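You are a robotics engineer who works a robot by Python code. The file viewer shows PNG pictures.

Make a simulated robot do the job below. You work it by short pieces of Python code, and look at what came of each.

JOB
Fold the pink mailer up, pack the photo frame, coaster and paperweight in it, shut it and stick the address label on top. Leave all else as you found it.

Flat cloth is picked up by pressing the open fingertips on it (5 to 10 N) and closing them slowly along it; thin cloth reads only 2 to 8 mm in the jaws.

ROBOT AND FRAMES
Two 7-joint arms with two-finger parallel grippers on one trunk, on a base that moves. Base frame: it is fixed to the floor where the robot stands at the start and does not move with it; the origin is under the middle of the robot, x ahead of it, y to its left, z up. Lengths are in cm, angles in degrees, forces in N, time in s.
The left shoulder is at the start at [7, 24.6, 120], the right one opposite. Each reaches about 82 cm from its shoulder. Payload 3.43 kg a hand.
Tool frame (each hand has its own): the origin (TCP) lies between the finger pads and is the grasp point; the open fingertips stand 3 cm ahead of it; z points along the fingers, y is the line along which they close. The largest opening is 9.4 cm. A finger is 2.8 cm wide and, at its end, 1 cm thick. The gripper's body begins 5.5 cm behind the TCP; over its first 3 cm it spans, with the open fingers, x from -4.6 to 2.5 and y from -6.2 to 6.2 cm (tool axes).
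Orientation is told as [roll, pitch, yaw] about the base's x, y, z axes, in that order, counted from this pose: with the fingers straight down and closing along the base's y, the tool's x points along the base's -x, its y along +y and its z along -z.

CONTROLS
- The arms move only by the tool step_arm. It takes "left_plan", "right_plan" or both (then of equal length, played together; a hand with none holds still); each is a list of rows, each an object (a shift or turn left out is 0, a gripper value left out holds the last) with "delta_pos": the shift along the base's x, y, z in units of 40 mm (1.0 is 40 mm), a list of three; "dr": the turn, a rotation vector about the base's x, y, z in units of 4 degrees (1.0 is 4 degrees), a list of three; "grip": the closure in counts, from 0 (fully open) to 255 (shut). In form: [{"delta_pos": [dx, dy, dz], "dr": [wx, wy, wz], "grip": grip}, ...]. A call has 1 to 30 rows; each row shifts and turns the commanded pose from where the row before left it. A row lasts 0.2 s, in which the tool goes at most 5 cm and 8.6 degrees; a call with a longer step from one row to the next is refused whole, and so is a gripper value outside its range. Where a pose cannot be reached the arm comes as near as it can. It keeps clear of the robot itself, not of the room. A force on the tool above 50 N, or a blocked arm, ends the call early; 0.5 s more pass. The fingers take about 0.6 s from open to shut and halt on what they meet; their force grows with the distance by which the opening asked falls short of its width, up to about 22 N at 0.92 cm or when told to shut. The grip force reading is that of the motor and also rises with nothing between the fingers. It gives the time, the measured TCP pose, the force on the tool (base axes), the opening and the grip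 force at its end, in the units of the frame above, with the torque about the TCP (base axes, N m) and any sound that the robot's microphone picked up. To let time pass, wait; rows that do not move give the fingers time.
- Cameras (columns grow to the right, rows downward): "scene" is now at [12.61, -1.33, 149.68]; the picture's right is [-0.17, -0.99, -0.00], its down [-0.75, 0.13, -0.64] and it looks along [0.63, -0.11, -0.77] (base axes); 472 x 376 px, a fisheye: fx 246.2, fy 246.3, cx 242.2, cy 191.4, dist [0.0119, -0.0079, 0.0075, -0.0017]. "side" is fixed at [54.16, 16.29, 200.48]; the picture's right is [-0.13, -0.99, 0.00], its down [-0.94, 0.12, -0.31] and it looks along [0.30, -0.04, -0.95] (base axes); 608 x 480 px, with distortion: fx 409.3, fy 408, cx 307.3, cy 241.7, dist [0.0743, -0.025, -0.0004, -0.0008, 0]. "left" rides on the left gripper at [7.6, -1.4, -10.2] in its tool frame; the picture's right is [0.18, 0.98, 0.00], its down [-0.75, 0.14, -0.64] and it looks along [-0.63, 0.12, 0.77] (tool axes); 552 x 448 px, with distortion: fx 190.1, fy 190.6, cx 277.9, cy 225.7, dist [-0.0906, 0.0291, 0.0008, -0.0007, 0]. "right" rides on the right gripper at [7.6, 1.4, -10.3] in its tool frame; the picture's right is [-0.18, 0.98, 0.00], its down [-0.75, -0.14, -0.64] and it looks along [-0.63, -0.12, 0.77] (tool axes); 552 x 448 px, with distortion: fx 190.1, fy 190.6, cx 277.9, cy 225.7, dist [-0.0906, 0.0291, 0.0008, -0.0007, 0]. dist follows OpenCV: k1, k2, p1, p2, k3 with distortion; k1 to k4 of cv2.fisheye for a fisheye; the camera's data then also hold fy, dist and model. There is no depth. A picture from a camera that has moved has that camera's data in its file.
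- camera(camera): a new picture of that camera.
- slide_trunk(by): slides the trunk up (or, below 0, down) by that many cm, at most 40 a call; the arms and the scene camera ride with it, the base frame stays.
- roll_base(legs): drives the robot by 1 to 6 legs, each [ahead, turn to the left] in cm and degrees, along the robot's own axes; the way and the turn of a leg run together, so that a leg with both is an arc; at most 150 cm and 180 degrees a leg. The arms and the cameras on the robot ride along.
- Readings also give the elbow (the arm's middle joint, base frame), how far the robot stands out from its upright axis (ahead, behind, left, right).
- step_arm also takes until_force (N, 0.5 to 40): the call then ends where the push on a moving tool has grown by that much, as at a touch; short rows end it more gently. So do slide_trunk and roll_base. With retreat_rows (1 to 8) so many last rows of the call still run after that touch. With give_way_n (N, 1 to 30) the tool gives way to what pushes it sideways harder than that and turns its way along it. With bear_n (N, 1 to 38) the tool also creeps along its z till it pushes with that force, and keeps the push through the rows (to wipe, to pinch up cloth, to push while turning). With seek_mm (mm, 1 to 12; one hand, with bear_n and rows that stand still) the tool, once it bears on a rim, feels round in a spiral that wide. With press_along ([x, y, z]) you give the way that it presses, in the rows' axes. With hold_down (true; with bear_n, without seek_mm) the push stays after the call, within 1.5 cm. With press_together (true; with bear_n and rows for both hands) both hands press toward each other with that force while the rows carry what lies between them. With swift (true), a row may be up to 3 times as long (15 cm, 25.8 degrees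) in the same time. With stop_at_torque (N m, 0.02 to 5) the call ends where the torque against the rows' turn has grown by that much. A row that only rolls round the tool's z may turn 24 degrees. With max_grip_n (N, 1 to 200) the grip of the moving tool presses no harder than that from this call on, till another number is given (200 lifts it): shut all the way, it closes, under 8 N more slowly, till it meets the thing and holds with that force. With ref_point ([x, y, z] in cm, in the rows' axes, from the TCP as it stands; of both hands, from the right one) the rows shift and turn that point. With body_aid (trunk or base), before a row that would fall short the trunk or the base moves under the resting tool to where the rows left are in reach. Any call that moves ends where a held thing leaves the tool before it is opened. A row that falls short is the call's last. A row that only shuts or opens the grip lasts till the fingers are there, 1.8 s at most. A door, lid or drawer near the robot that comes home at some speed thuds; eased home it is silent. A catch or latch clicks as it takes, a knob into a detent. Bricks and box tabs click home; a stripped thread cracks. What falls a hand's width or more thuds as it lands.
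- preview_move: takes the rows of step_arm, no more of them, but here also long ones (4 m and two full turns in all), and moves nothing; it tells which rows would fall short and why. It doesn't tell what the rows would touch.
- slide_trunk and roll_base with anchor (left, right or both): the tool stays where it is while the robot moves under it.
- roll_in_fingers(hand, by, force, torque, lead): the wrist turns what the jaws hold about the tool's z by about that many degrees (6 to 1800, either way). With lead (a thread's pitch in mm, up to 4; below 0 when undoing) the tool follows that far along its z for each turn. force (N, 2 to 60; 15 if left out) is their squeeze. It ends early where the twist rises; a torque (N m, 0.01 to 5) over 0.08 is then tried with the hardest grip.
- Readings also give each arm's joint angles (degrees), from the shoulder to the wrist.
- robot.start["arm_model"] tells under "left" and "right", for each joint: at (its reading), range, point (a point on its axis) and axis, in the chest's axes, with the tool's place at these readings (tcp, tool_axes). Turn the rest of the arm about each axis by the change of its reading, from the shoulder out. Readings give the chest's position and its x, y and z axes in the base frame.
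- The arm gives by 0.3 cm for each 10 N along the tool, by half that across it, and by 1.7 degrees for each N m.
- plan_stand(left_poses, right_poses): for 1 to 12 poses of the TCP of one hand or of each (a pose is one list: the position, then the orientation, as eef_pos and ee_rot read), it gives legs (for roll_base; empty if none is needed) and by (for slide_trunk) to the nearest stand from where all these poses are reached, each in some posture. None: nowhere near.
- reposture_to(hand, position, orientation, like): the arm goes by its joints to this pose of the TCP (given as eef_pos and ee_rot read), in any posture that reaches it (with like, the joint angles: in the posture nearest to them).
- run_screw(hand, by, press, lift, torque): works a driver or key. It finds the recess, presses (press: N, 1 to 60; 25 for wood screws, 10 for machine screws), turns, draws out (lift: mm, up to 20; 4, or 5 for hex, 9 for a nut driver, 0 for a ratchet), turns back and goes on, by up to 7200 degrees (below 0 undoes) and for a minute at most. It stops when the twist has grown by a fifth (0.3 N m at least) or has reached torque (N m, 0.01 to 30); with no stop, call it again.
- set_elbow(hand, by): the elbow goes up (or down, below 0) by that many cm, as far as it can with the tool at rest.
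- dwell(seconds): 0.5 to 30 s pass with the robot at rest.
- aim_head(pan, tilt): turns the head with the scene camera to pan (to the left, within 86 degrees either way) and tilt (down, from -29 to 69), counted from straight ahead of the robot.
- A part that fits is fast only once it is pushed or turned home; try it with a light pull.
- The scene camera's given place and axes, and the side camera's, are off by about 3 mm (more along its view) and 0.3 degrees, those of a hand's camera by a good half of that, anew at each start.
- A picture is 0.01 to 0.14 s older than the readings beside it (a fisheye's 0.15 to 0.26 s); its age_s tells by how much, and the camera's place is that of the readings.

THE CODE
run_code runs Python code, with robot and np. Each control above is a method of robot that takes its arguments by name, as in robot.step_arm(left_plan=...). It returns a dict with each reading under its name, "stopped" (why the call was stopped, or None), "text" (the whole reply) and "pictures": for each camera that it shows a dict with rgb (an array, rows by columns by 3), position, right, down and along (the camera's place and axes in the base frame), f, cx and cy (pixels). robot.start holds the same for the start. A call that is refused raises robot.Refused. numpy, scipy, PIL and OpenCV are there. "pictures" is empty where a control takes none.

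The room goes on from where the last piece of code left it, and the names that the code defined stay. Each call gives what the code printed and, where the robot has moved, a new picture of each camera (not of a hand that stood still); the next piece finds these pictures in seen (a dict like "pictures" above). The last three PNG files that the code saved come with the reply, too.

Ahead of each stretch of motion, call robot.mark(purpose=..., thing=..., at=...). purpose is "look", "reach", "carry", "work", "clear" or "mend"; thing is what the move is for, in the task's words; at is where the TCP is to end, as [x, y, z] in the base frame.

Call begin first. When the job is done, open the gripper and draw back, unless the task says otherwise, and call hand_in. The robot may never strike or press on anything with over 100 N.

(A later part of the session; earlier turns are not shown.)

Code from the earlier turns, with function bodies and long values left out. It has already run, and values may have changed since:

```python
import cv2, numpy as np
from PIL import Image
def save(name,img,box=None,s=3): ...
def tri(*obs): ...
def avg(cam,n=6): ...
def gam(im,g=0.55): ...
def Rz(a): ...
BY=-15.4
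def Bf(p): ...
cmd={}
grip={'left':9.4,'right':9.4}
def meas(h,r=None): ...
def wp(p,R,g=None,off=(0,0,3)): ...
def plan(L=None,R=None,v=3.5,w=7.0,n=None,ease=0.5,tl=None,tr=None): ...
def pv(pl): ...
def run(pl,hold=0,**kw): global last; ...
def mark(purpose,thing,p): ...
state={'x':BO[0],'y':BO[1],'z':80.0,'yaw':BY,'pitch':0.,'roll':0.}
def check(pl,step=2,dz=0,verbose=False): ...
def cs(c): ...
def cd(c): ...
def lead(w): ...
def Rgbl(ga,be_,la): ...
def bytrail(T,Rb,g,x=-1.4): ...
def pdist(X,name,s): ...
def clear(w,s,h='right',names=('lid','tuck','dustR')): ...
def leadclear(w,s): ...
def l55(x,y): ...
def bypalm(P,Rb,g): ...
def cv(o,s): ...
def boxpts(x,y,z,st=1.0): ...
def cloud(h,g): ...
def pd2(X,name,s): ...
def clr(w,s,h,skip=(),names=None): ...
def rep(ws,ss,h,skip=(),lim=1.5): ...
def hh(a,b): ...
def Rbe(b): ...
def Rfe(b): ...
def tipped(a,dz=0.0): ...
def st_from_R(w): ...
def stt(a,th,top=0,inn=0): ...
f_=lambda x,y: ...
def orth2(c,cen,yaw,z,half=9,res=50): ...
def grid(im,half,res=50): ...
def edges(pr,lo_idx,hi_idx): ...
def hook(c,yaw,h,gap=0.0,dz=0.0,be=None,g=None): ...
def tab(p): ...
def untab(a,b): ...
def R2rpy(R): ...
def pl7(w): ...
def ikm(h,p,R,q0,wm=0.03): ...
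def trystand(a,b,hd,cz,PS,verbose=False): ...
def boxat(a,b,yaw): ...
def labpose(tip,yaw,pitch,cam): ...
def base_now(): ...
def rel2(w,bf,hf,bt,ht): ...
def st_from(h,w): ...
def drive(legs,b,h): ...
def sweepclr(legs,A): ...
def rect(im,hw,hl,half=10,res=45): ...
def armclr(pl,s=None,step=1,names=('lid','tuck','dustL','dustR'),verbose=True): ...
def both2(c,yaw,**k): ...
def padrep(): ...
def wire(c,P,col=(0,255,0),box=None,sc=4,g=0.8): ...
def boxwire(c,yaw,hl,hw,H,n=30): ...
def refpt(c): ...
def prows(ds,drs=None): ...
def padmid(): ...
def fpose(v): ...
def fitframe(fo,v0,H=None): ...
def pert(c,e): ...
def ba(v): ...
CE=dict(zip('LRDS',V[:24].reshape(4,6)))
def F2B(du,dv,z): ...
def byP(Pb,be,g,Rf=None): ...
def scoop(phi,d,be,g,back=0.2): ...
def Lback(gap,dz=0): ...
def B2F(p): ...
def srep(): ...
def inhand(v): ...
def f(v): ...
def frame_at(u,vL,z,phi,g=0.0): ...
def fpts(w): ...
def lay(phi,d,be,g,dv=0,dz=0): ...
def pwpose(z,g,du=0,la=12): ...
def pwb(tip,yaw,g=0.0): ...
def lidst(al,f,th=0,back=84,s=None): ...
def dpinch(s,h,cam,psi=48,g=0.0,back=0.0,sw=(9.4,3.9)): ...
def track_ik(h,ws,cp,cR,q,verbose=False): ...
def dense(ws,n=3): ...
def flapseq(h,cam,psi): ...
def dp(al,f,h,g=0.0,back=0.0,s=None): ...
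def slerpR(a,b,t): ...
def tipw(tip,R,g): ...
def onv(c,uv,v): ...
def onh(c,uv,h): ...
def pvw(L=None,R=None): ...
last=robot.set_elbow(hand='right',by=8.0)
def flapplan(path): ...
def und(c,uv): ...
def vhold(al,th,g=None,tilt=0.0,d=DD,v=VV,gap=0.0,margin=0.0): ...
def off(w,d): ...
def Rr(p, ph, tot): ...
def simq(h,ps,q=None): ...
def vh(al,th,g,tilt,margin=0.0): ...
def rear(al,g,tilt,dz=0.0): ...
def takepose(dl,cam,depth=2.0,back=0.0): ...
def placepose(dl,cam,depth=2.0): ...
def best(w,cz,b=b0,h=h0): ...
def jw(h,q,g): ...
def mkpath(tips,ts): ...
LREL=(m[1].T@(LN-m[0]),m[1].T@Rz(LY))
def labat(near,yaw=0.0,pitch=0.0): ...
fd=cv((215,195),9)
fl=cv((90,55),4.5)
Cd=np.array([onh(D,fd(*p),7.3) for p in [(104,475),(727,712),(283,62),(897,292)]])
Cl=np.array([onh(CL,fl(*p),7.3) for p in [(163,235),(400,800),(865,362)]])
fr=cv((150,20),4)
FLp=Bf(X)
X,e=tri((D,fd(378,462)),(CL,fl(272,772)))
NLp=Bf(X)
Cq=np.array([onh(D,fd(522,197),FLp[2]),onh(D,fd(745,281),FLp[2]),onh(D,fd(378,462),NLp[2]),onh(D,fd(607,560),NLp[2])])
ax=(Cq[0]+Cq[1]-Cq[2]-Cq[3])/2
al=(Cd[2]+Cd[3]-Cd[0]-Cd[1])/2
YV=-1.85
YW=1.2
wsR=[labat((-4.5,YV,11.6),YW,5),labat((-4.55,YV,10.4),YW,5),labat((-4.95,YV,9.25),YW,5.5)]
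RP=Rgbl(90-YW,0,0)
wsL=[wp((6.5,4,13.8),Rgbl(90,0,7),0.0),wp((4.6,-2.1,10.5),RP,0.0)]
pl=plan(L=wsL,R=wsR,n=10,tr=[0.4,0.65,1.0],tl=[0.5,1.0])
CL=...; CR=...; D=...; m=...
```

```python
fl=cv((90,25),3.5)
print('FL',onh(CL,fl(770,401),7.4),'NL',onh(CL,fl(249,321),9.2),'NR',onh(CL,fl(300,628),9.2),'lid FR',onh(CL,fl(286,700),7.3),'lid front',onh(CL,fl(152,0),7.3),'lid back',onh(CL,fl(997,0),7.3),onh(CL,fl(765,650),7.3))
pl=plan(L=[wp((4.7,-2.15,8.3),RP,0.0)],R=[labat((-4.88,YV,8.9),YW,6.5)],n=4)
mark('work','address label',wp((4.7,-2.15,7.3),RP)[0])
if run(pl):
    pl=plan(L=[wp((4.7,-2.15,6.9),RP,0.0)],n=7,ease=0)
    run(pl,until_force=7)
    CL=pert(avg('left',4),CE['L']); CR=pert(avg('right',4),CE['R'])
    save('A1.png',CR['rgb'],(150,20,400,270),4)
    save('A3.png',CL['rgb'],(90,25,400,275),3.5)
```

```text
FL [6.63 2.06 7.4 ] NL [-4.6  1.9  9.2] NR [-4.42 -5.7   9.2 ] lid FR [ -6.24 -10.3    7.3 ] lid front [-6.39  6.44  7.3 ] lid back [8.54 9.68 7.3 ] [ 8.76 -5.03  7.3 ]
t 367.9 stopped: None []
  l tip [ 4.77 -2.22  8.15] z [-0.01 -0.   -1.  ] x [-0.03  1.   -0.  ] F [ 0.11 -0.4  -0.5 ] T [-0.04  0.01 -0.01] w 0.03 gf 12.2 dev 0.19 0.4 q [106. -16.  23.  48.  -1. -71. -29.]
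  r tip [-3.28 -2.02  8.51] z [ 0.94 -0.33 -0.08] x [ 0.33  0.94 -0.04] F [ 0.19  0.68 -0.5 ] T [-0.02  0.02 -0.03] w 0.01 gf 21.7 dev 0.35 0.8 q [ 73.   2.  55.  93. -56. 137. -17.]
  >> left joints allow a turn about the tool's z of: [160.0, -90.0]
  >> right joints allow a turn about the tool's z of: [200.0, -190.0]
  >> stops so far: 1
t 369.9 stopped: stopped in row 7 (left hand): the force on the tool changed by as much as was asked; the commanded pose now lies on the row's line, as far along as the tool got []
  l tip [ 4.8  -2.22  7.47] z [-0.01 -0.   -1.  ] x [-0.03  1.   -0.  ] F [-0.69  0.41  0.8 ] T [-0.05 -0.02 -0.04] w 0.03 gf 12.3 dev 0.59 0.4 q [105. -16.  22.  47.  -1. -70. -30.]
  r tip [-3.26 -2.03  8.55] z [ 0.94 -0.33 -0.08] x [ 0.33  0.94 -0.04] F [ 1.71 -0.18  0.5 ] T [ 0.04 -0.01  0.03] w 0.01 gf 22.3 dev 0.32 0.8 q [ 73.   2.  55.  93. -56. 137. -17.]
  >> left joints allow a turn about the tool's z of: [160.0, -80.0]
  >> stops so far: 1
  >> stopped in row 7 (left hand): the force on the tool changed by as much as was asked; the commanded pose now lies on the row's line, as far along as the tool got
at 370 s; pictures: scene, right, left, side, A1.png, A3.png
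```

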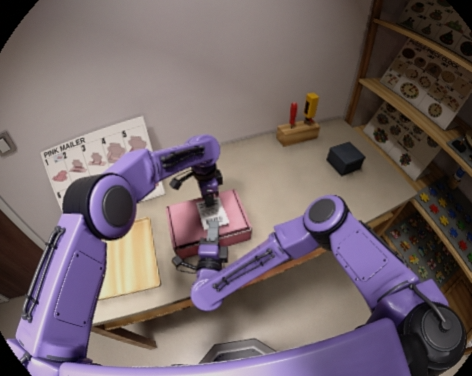

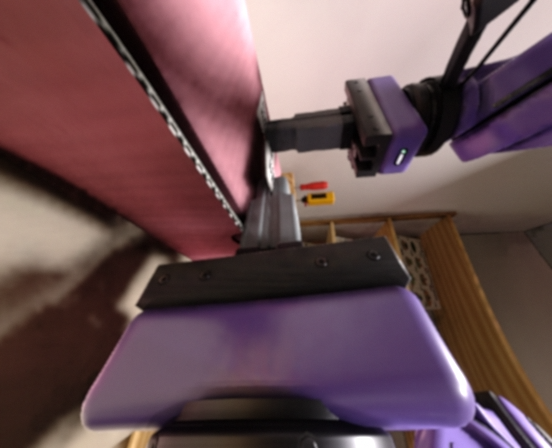

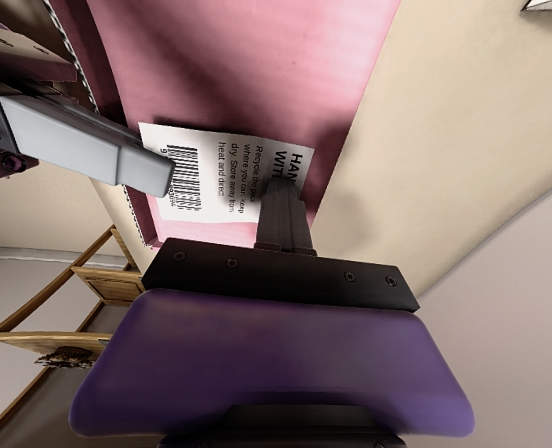

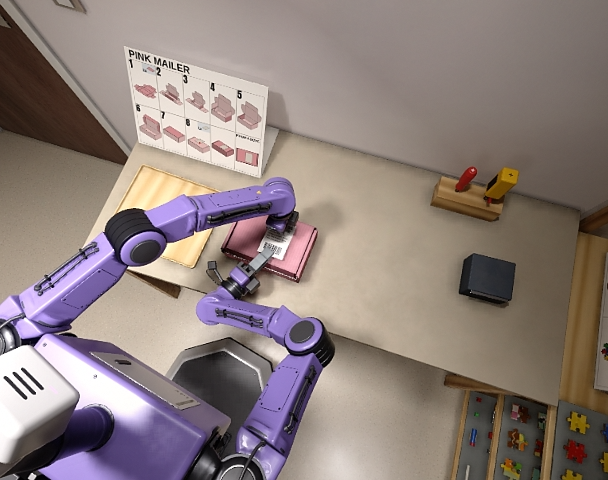

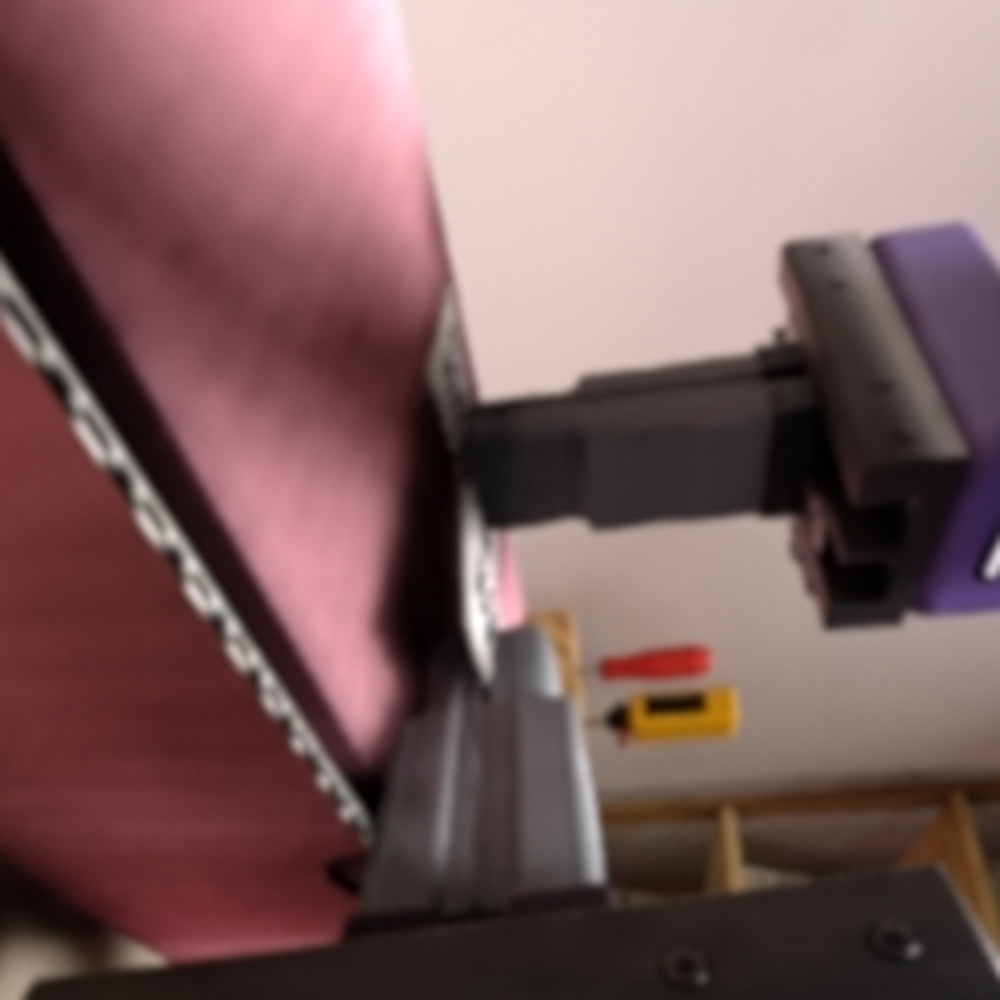

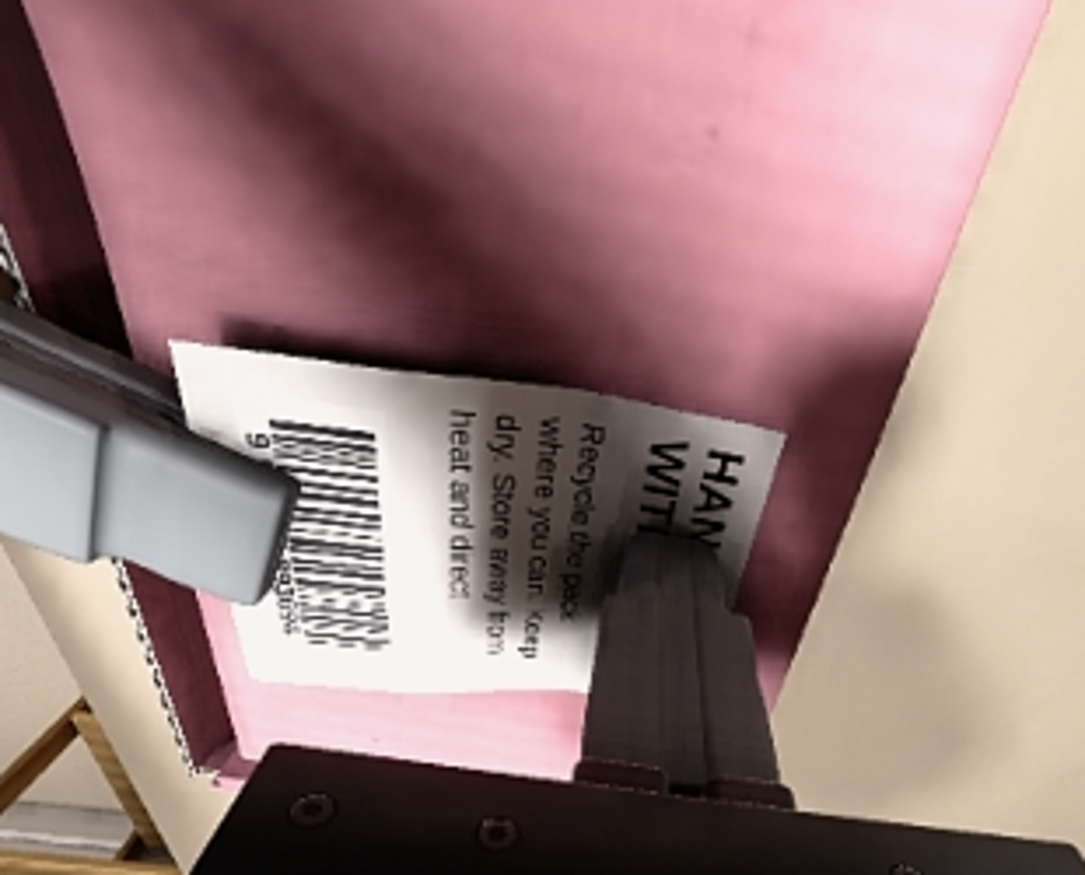

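```python
wl0=(cmd['left'][0],cmd['left'][1],0.0); wl1=off(wl0,(0,0,-0.28))
w0=(cmd['right'][0],cmd['right'][1],0.0)
def g_(w,g): return (w[0],w[1],g)
head=[w0,w0,w0,g_(off(w0,(0,0,0.3)),0.5),g_(off(w0,(0,0,0.55)),1.0),g_(off(w0,(0,0,0.55)),1.0)]
sv=(cmd['right'],grip['right']); cmd['right']=head[-1][:2]; grip['right']=1.0
tail=plan(R=[g_(off(w0,(-3.0,0,0.6)),1.0),g_(off(w0,(-6.0,-1.5,1.4)),1.5),g_(labat((-14,-12,13.5),8,12),5.0),g_(labat((-13,-22,17),14,20),9.4)],v=2.6)['right']
cmd['right'],grip['right']=sv
R_=head+tail[1:]; L_=[wl0,off(wl0,(0,0,-0.14))]+[wl1]*(len(R_)-2)
pl={'left':L_,'right':R_}
print([round(float(min(clr(w,state,'right').values())),1) for w in R_]); Q,E=simq('right',R_); print(E.max(),Q[::4].round(0))
if pv(pl):
    mark('clear','address label',R_[-1][0]); run(pl)
    CL=pert(avg('left',4),CE['L']); CR=pert(avg('right',4),CE['R']); S=cs(avg('scene',4))
    save('A2.png',gam(S['rgb'],0.9),(160,170,265,270),10)
    save('A3.png',CL['rgb'],(90,25,400,275),3.5)
```

```text
[0.2, 0.2, 0.2, 0.2, 0.2, 0.2, 0.3, 0.3, 1.0, 2.5, 3.8, 4.7, 5.3, 6.5, 8.2, 9.7, 10.9]
0.8036125189843144 [[ 73.   3.  56.  93. -56. 136. -17.]
 [ 74.   3.  56.  94. -56. 137. -18.]
 [ 82.  -2.  46. 106. -60. 158. -23.]
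 [ 94.  24.  38. 134. -59. 140. -13.]
 [112.  51.  26. 142. -46.  99.   0.]]
preview(16 rows): every row is in reach
t 374.2 stopped: None []
  l tip [ 4.78 -2.24  7.44] z [-0. -0. -1.] x [-0.03  1.   -0.  ] F [-1.73 -1.21  6.4 ] T [ 0.01 -0.02 -0.04] w 0.03 gf 12.5 dev 0.25 0.2 q [105. -16.  22.  47.  -1. -70. -30.]
  r tip [-11.51 -21.7   16.5 ] z [ 0.95 -0.13 -0.3 ] x [ 0.1   0.99 -0.12] F [-0.06  0.31 -0.4 ] T [ 0.02  0.03 -0.01] w 9.41 gf 0.1 dev 0.14 0.8 q [112.  55.  27. 144. -46.  98.  -3.]
  >> left joints allow a turn about the tool's z of: [160.0, -80.0]
  >> right joints allow a turn about the tool's z of: [190.0, -190.0]
  >> stops so far: 1
at 374 s; pictures: scene, right, side, A2.png, A3.png
```

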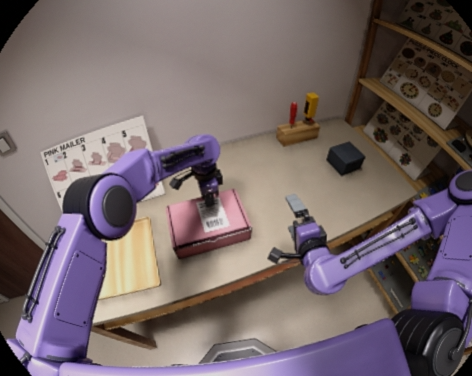

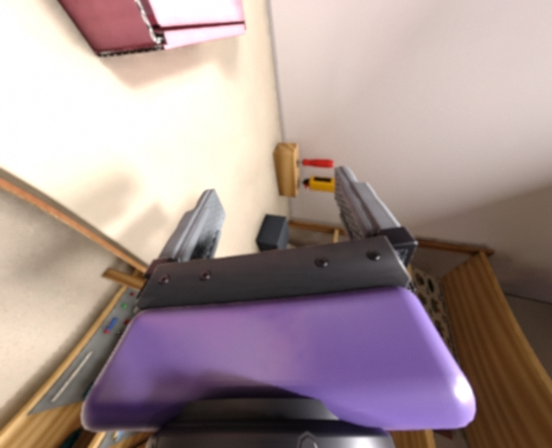

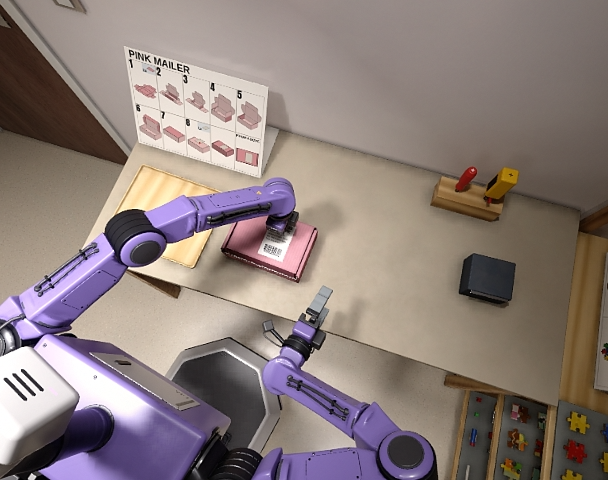

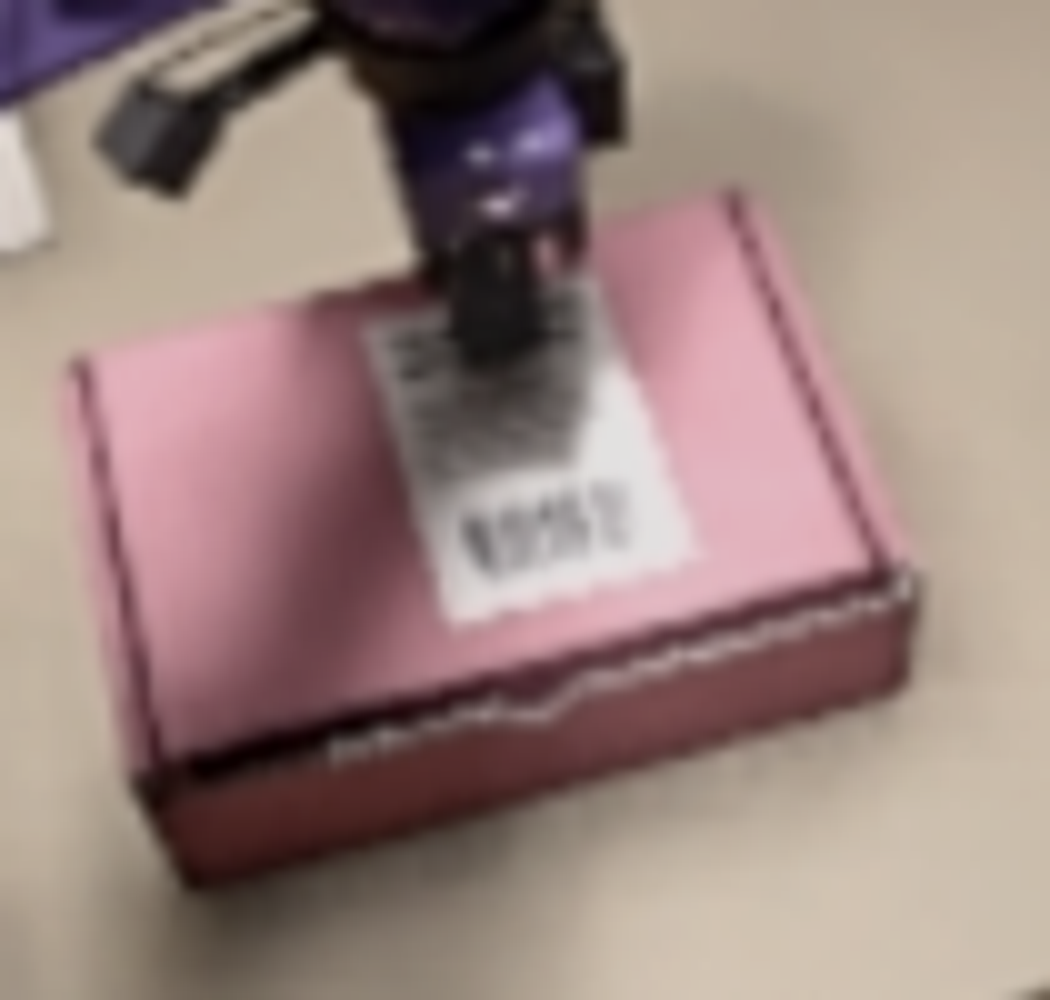

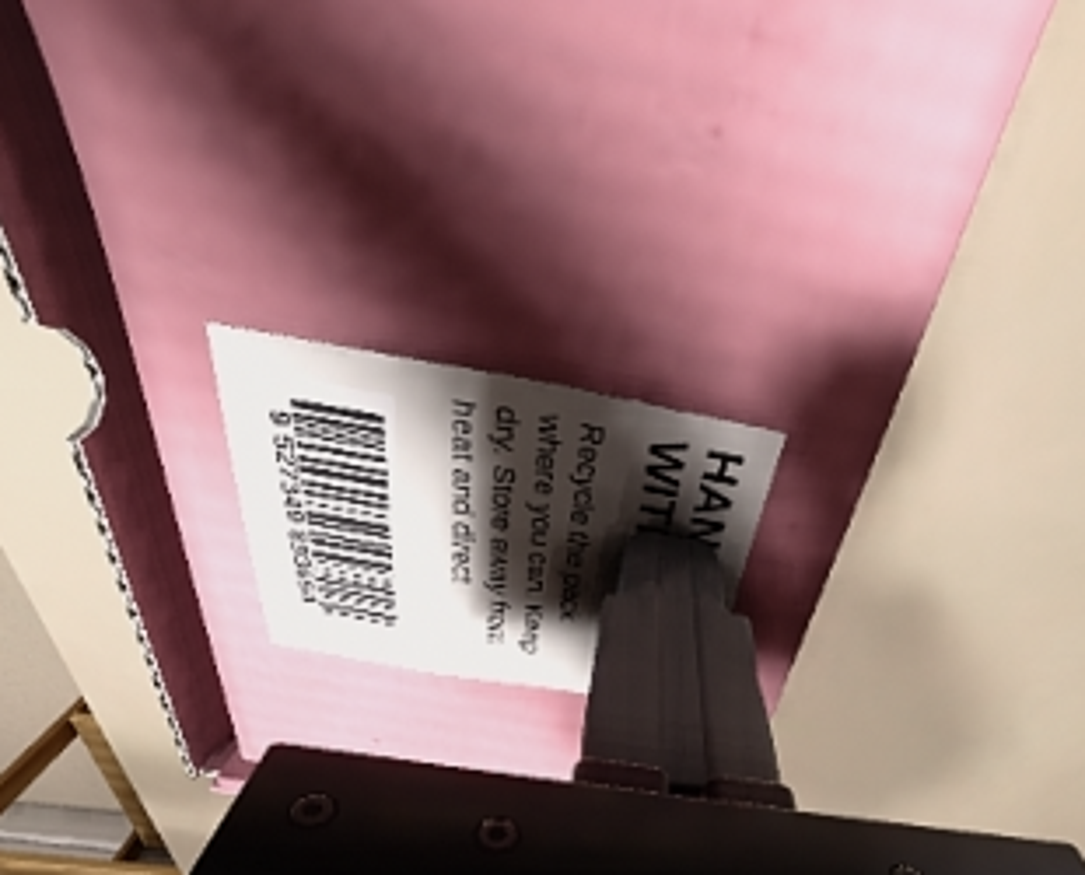

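```python
mark('work','address label',wp((-3.8,-2.15,7.3),RP)[0])
u0=4.78; ht=7.42
for u in (2.8,0.65,-1.5,-3.7):
    c0=Bf(cmd['left'][0]+3*cmd['left'][1][:,2])
    tips=[(c0[0],c0[1],ht+0.35),(c0[0]-0.5,c0[1],ht+0.85),(u+0.3,-2.1,ht+0.75),(u,-2.1,ht+0.2),(u,-2.1,ht-0.15),(u,-2.1,ht-0.38),(u,-2.1,ht-0.38),(u,-2.1,ht-0.38)]
    pl={'left':[(cmd['left'][0],cmd['left'][1],0.0)]+[wp(t,RP,0.0) for t in tips]}
    if not run(pl): break
    mm=meas('left'); ht=Bf(mm[0]+3*mm[1][:,2])[2]-0.03
    if last['left_contact_force'][2]>20: break
CL=pert(avg('left',4),CE['L']); save('A3.png',CL['rgb'],(150,25,460,275),3.5)
```

```text
t 375.8 stopped: None []
  l tip [ 2.58 -2.14  7.46] z [ 0.01  0.   -1.  ] x [-0.02  1.    0.  ] F [ 1.01 -1.38  7.9 ] T [-0.02 -0.06 -0.03] w 0.03 gf 12.2 dev 0.50 0.7 q [109. -15.  25.  57.  -6. -64. -28.]
  r tip [-11.53 -21.7   16.48] z [ 0.95 -0.13 -0.3 ] x [ 0.1   0.99 -0.12] F [-0.5   0.06 -0.4 ] T [ 0.01 -0.    0.03] w 9.41 gf 0.0 dev 0.15 0.8 q [111.  55.  27. 143. -47.  99.  -2.]
  >> left joints allow a turn about the tool's z of: [170.0, -70.0]
  >> stops so far: 1
t 377.5 stopped: None []
  l tip [ 0.58 -2.17  7.5 ] z [ 0.01  0.   -1.  ] x [-0.02  1.    0.  ] F [0.1  0.63 6.1 ] T [-0.04 -0.02  0.01] w 0.03 gf 12.4 dev 0.47 0.6 q [113. -15.  25.  64.  -7. -60. -27.]
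  r tip [-11.51 -21.65  16.49] z [ 0.95 -0.13 -0.3 ] x [ 0.1   0.99 -0.12] F [-0.38  0.47  0.3 ] T [0.02 0.   0.04] w 9.41 gf 0.0 dev 0.11 0.8 q [111.  55.  27. 143. -47.  99.  -2.]
  >> left joints allow a turn about the tool's z of: [170.0, -50.0]
  >> stops so far: 1
t 379.2 stopped: None []
  l tip [-1.6  -2.09  7.39] z [ 0.01  0.   -1.  ] x [-0.02  1.    0.  ] F [-1.26  1.01  4.2 ] T [-0.03 -0.01 -0.03] w 0.03 gf 12.8 dev 0.33 0.6 q [115. -13.  29.  71. -13. -57. -23.]
  r tip [-11.49 -21.65  16.48] z [ 0.95 -0.13 -0.3 ] x [ 0.1   0.99 -0.12] F [ 0.48 -0.65 -0.3 ] T [0.02 0.   0.01] w 9.41 gf 0.1 dev 0.09 0.8 q [111.  55.  27. 143. -47.  98.  -3.]
  >> left joints allow a turn about the tool's z of: [180.0, -50.0]
  >> stops so far: 1
t 380.9 stopped: None []
  l tip [-3.87 -2.24  7.27] z [ 0.01  0.   -1.  ] x [-0.02  1.    0.  ] F [ 0.11 -0.4   2.9 ] T [-0.02 -0.05  0.02] w 0.03 gf 13.0 dev 0.38 0.5 q [118. -13.  29.  77. -14. -54. -21.]
  r tip [-11.46 -21.68  16.46] z [ 0.95 -0.13 -0.3 ] x [ 0.1   0.99 -0.12] F [-0.4  -0.92 -0.9 ] T [ 0.    0.   -0.01] w 9.41 gf 0.1 dev 0.08 0.8 q [111.  55.  27. 144. -47.  98.  -3.]
  >> left joints allow a turn about the tool's z of: [180.0, -40.0]
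  >> stops so far: 1
at 381 s; pictures: scene, left, side, A3.png
```

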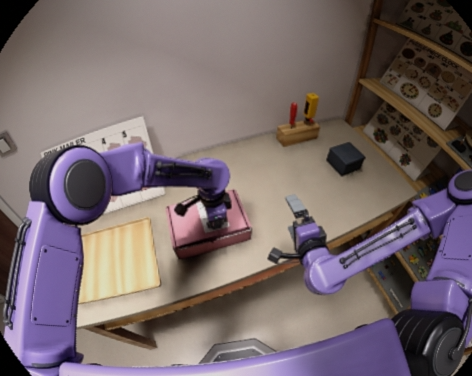

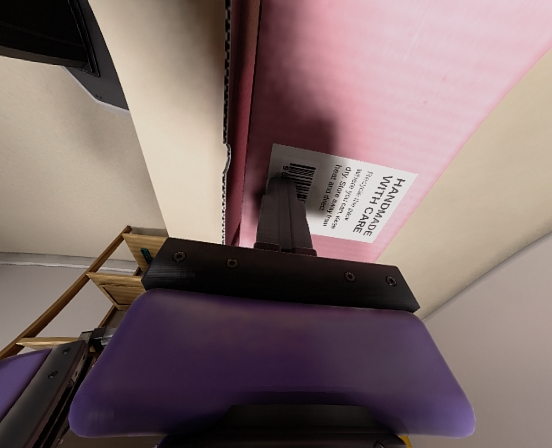

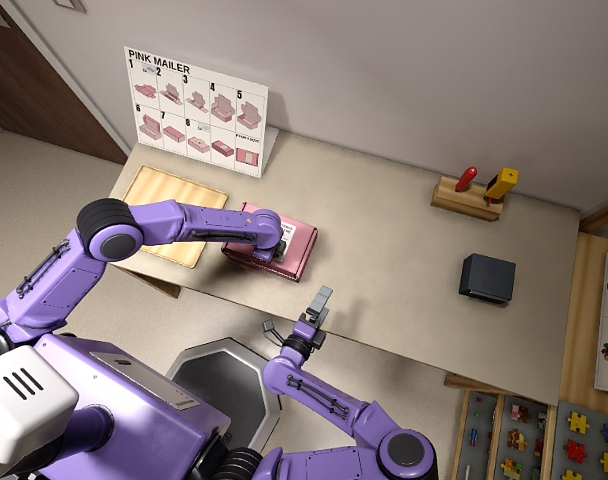

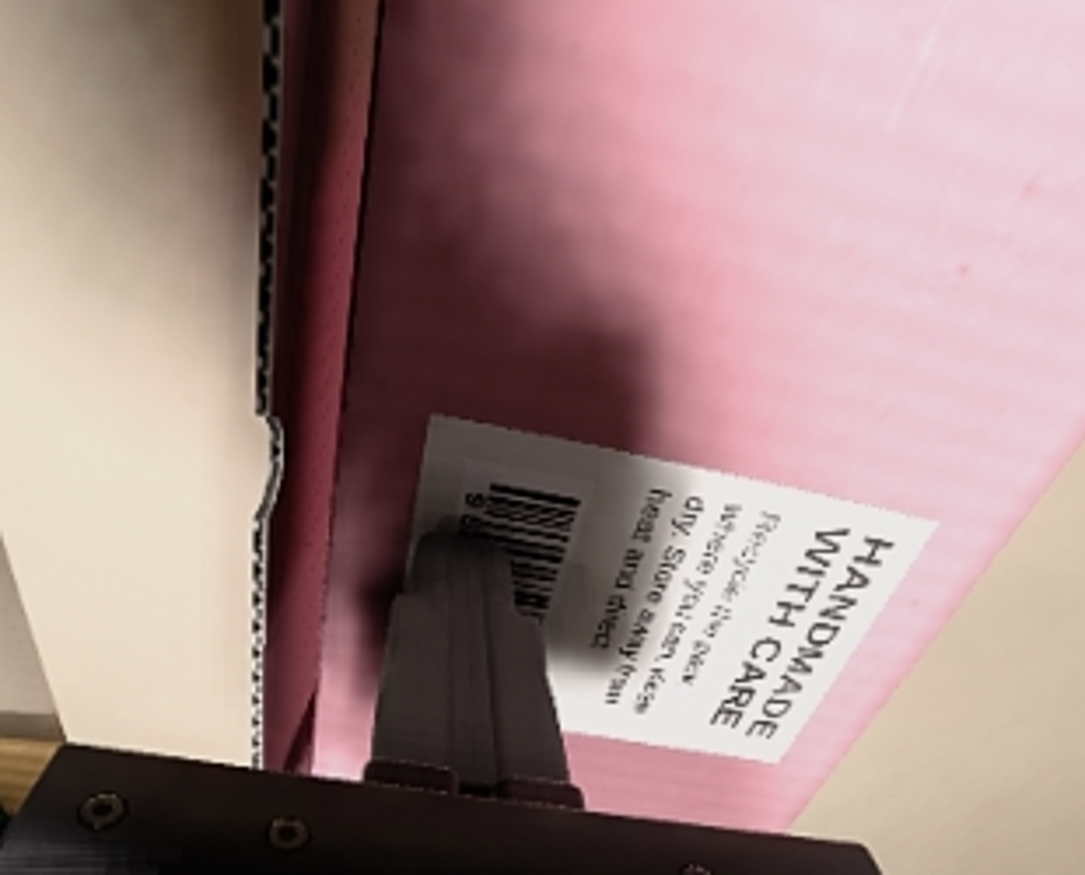

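```python
w0=(cmd['left'][0],cmd['left'][1],0.0)
pl={'left':[w0,off(w0,(0,0,-0.15)),off(w0,(0,0,-0.3)),off(w0,(0,0,-0.3)),off(w0,(0,0,-0.3))]}
run(pl)
f=last['left_contact_force'][2]; c0=Bf(cmd['left'][0]+3*cmd['left'][1][:,2]); print(c0,f)
if 5<f<16:
    hc=c0[2]+0.06
    tips=[(c0[0],c0[1],7.7),(c0[0]+0.5,c0[1],8.2),(-1.6,-2.1,8.1),(-1.3,-2.1,7.55),(-1.3,-2.1,7.1),(-1.3,-2.1,hc),(-1.3,-2.1,hc),(-1.3,-2.1,hc)]
    run({'left':[(cmd['left'][0],cmd['left'][1],0.0)]+[wp(t,RP,0.0) for t in tips]})
```

```text
t 381.8 stopped: None []
  l tip [-3.86 -2.24  7.25] z [ 0.01  0.   -1.  ] x [-0.02  1.    0.  ] F [0.22 0.01 9.  ] T [-0.03 -0.06 -0.01] w 0.03 gf 12.4 dev 0.62 0.6 q [118. -13.  29.  77. -14. -53. -22.]
  r tip [-11.55 -21.68  16.48] z [ 0.95 -0.13 -0.3 ] x [ 0.1   0.99 -0.12] F [ 0.21 -0.57  1.  ] T [-0.02 -0.01  0.  ] w 9.41 gf 0.0 dev 0.16 0.8 q [111.  55.  27. 143. -47.  98.  -3.]
  >> left joints allow a turn about the tool's z of: [180.0, -40.0]
  >> stops so far: 1
[-3.7  -2.1   6.68] 9.0
t 383.5 stopped: None []
  l tip [-1.38 -2.17  7.28] z [ 0.01  0.   -1.  ] x [-0.02  1.    0.  ] F [-1.72  1.21 12.  ] T [-0.06 -0.01  0.  ] w 0.03 gf 12.1 dev 0.56 0.7 q [115. -13.  28.  70. -13. -57. -23.]
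  r tip [-11.62 -21.72  16.55] z [ 0.95 -0.13 -0.29] x [ 0.1   0.99 -0.12] F [ 0.78 -0.36 -0.1 ] T [ 0.   -0.01  0.  ] w 9.41 gf 0.1 dev 0.25 0.9 q [111.  55.  27. 143. -47.  98.  -3.]
  >> left joints allow a turn about the tool's z of: [180.0, -60.0]
  >> stops so far: 1
at 384 s; pictures: scene, left, side
```

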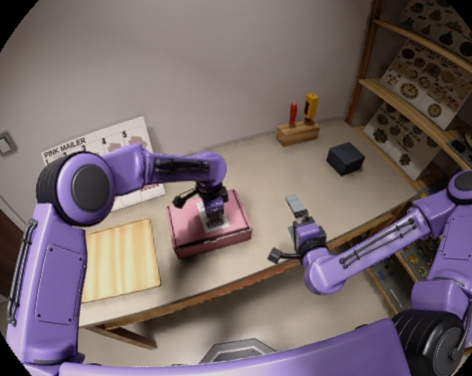

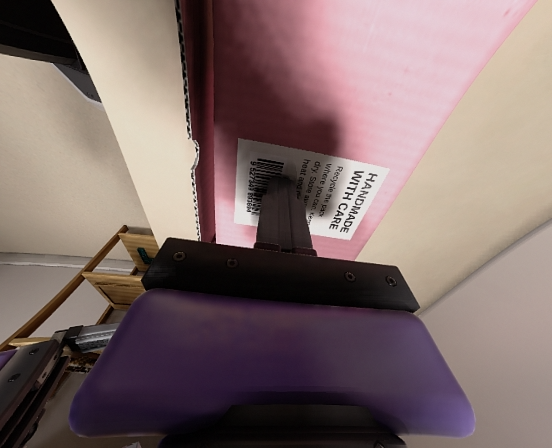

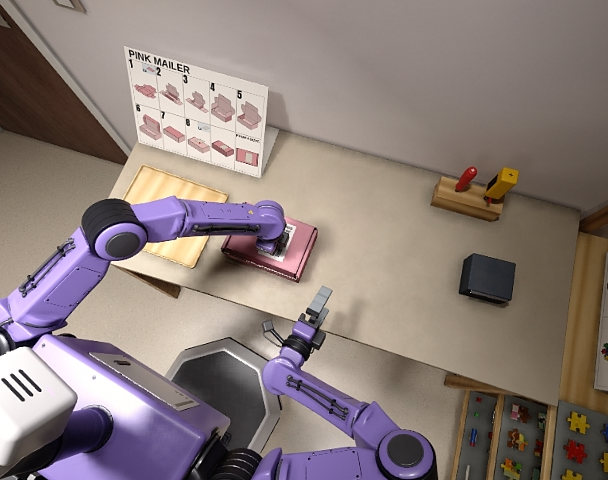

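```python
c0=Bf(cmd['left'][0]+3*cmd['left'][1][:,2])
wsL=[wp((c0[0],c0[1],10.0),RP,0.0),wp((-2.5,5,16),Rgbl(90,0,10),5.0),wp((-4,20,19),Rgbl(90,0,28),9.4)]
pl=plan(L=wsL,v=3.5); check(pl)
if pv(pl):
    mark('clear','pink mailer',wsL[-1][0]); run(pl)
    last=robot.dwell(seconds=3)
    CL=pert(avg('left',5),CE['L']); D=cd(avg('side',6)); S=cs(avg('scene',5)); CR=pert(avg('right',4),CE['R'])
    save('A1.png',gam(D['rgb'],0.9),(215,195,330,295),9)
    save('A2.png',gam(S['rgb'],0.9),(160,170,265,270),10)
    save('A3.png',CL['rgb'],(180,70,400,250),5)
```

```text
left ikerr 0.0 q [143.  48.  21. 109. -19. -52. -54.] q4 69.0 109.0 {'table': 6.7}
preview(9 rows): every row is in reach
t 385.9 stopped: None []
  l tip [-4.07 19.94 19.27] z [ 0.01 -0.47 -0.88] x [-0.    0.88 -0.47] F [-0.47 -0.38 -0.9 ] T [ 0.    0.   -0.01] w 9.4 gf 0.1 dev 0.29 0.4 q [144.  48.  21. 110. -20. -52. -54.]
  r tip [-11.52 -21.63  16.45] z [ 0.95 -0.13 -0.3 ] x [ 0.1   0.99 -0.12] F [-0.1  -0.63  0.7 ] T [-0.01 -0.    0.  ] w 9.41 gf 0.1 dev 0.12 0.8 q [111.  55.  27. 144. -47.  98.  -3.]
  >> left joints allow a turn about the tool's z of: [140.0, -280.0]
  >> stops so far: 1
at 389 s; pictures: scene, left, side, A1.png, A2.png, A3.png
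```

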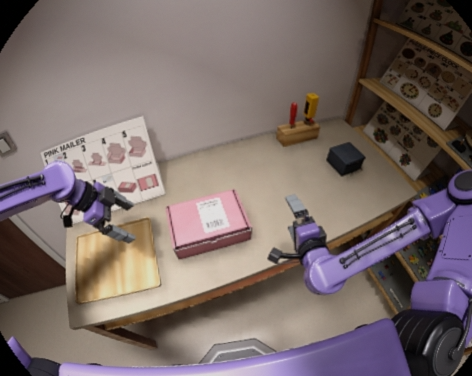

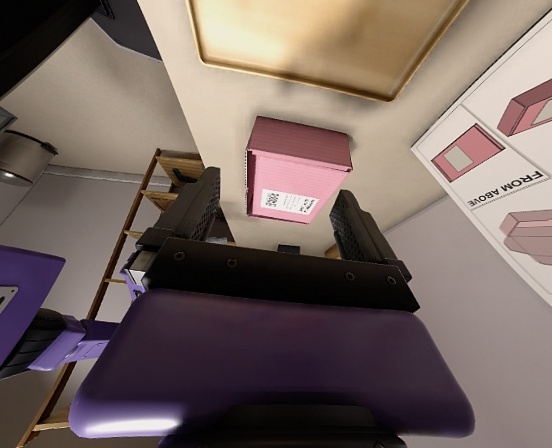

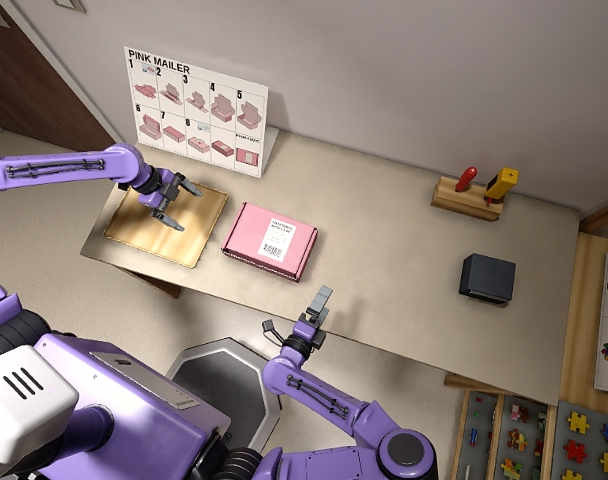

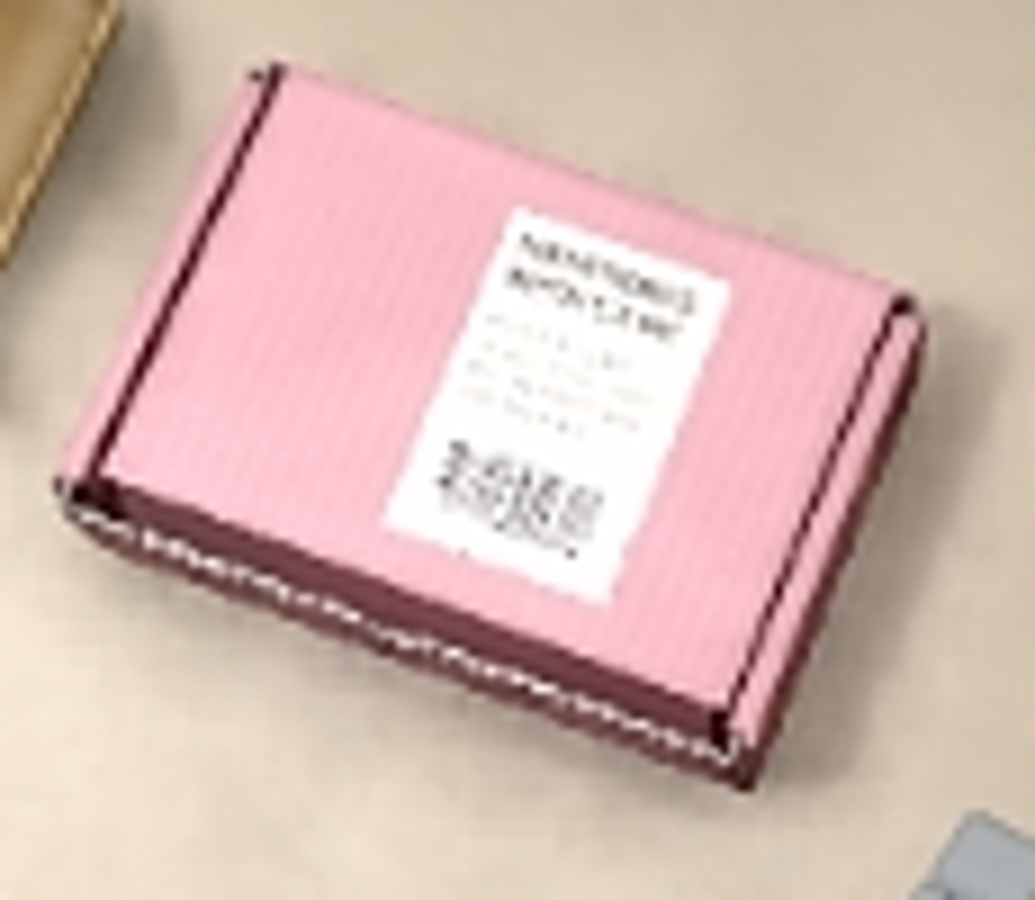

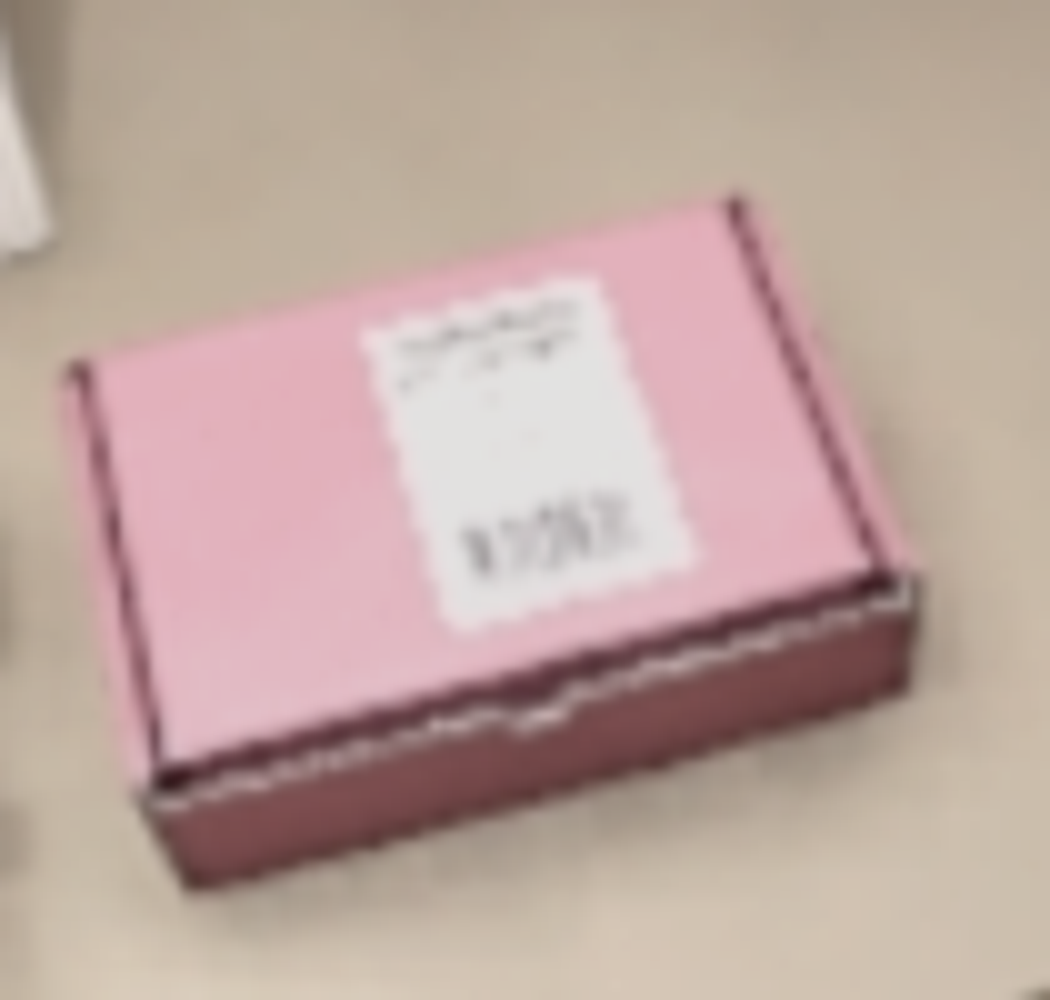

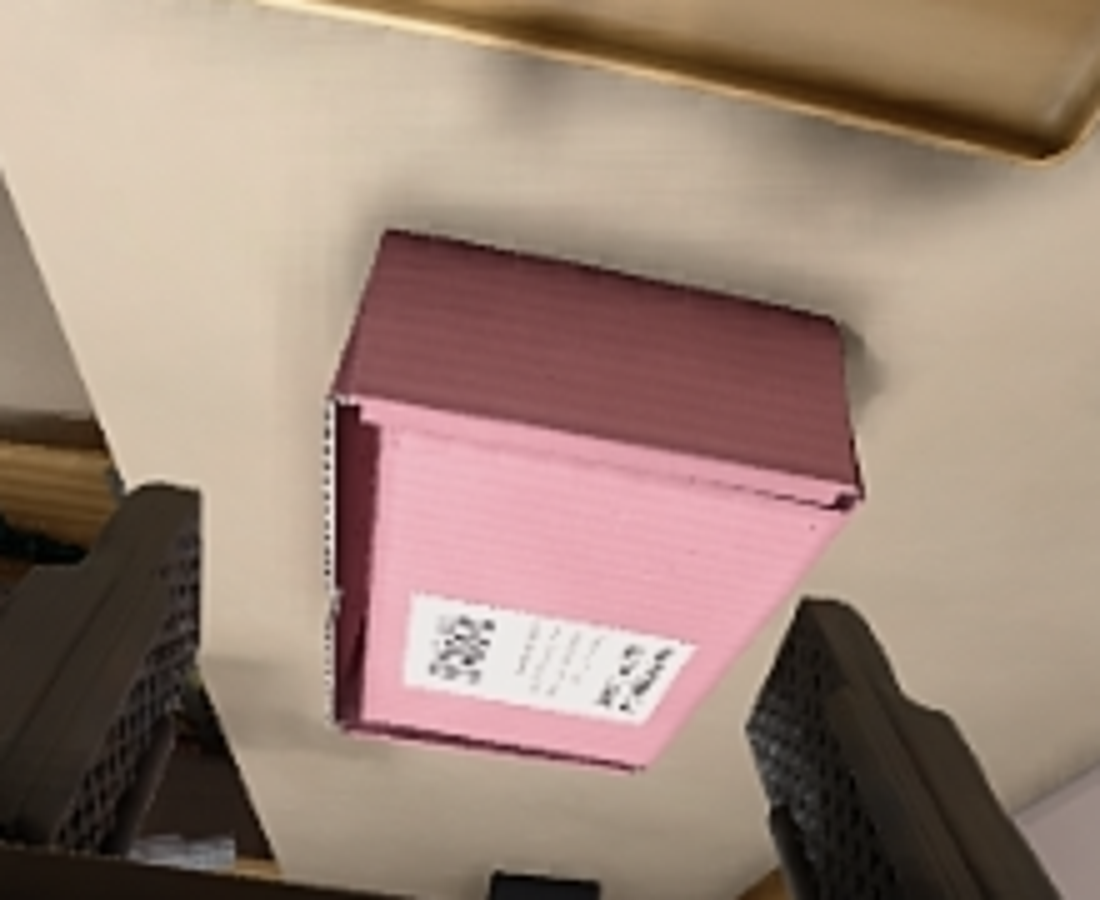

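```python
Lb=np.array([onh(D,fd(*p),7.35) for p in [(383,522),(607,604),(515,207),(732,284)]]); print('label centre - lid centre',(Lb.mean(0)-Cd.mean(0)).round(2)); ax=(Lb[2]+Lb[3]-Lb[0]-Lb[1])/2; print('yaw',np.degrees(np.arctan2(ax[1],ax[0])))
s0=robot.start['pictures']['side']['rgb']
Image.fromarray(np.concatenate([s0,D['rgb']],1)).save('A1.png')
Image.fromarray((0.5*s0+0.5*D['rgb']).astype(np.uint8)).resize((1216,960),Image.BICUBIC).save('A2.png')
```

```text
label centre - lid centre [ 0.02 -2.04  0.05]
yaw 2.1817087291591037
at 389 s; pictures: A1.png, A2.png
```

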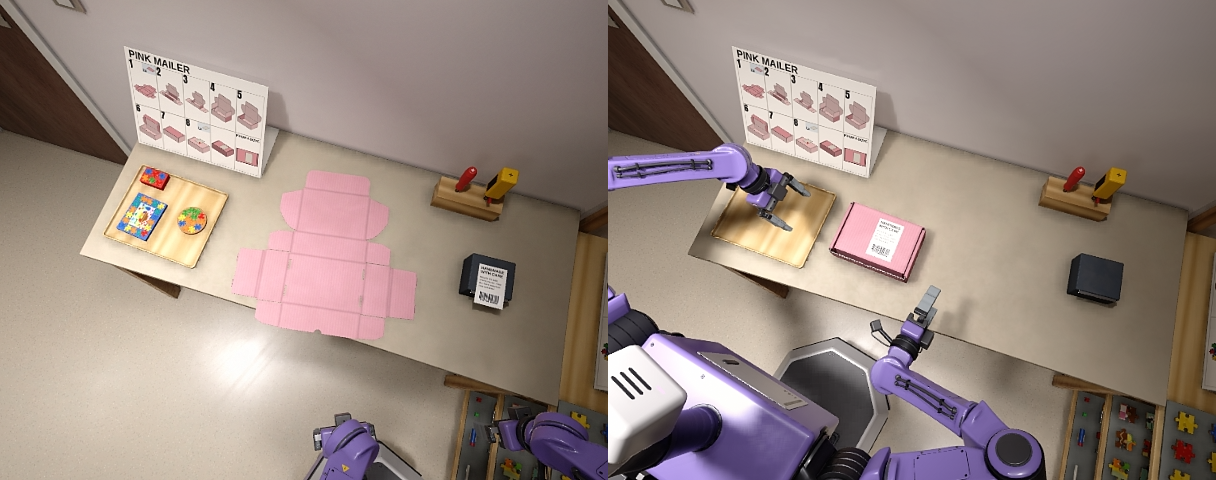

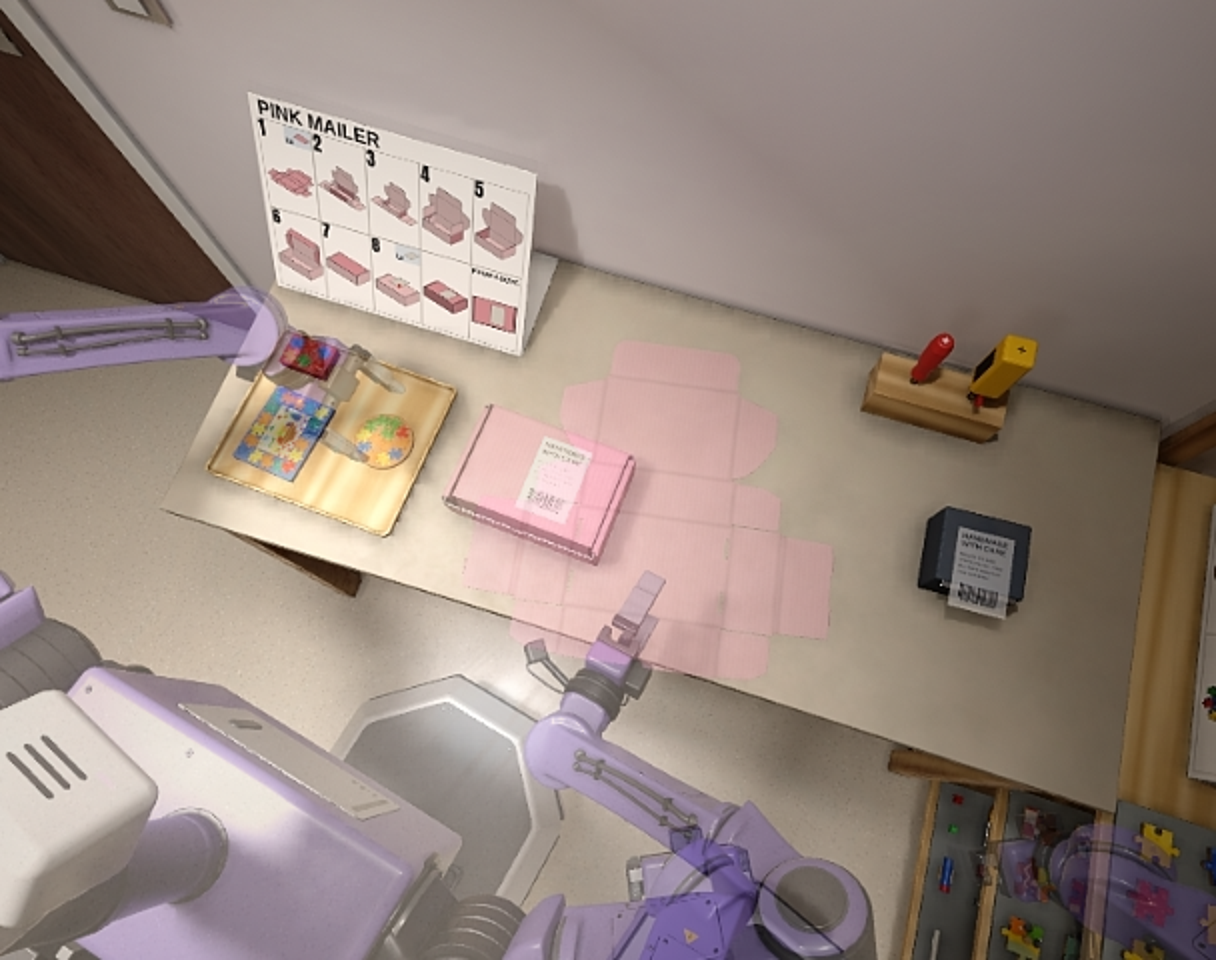

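Request:
hand_in()

```text
Handed in.
```

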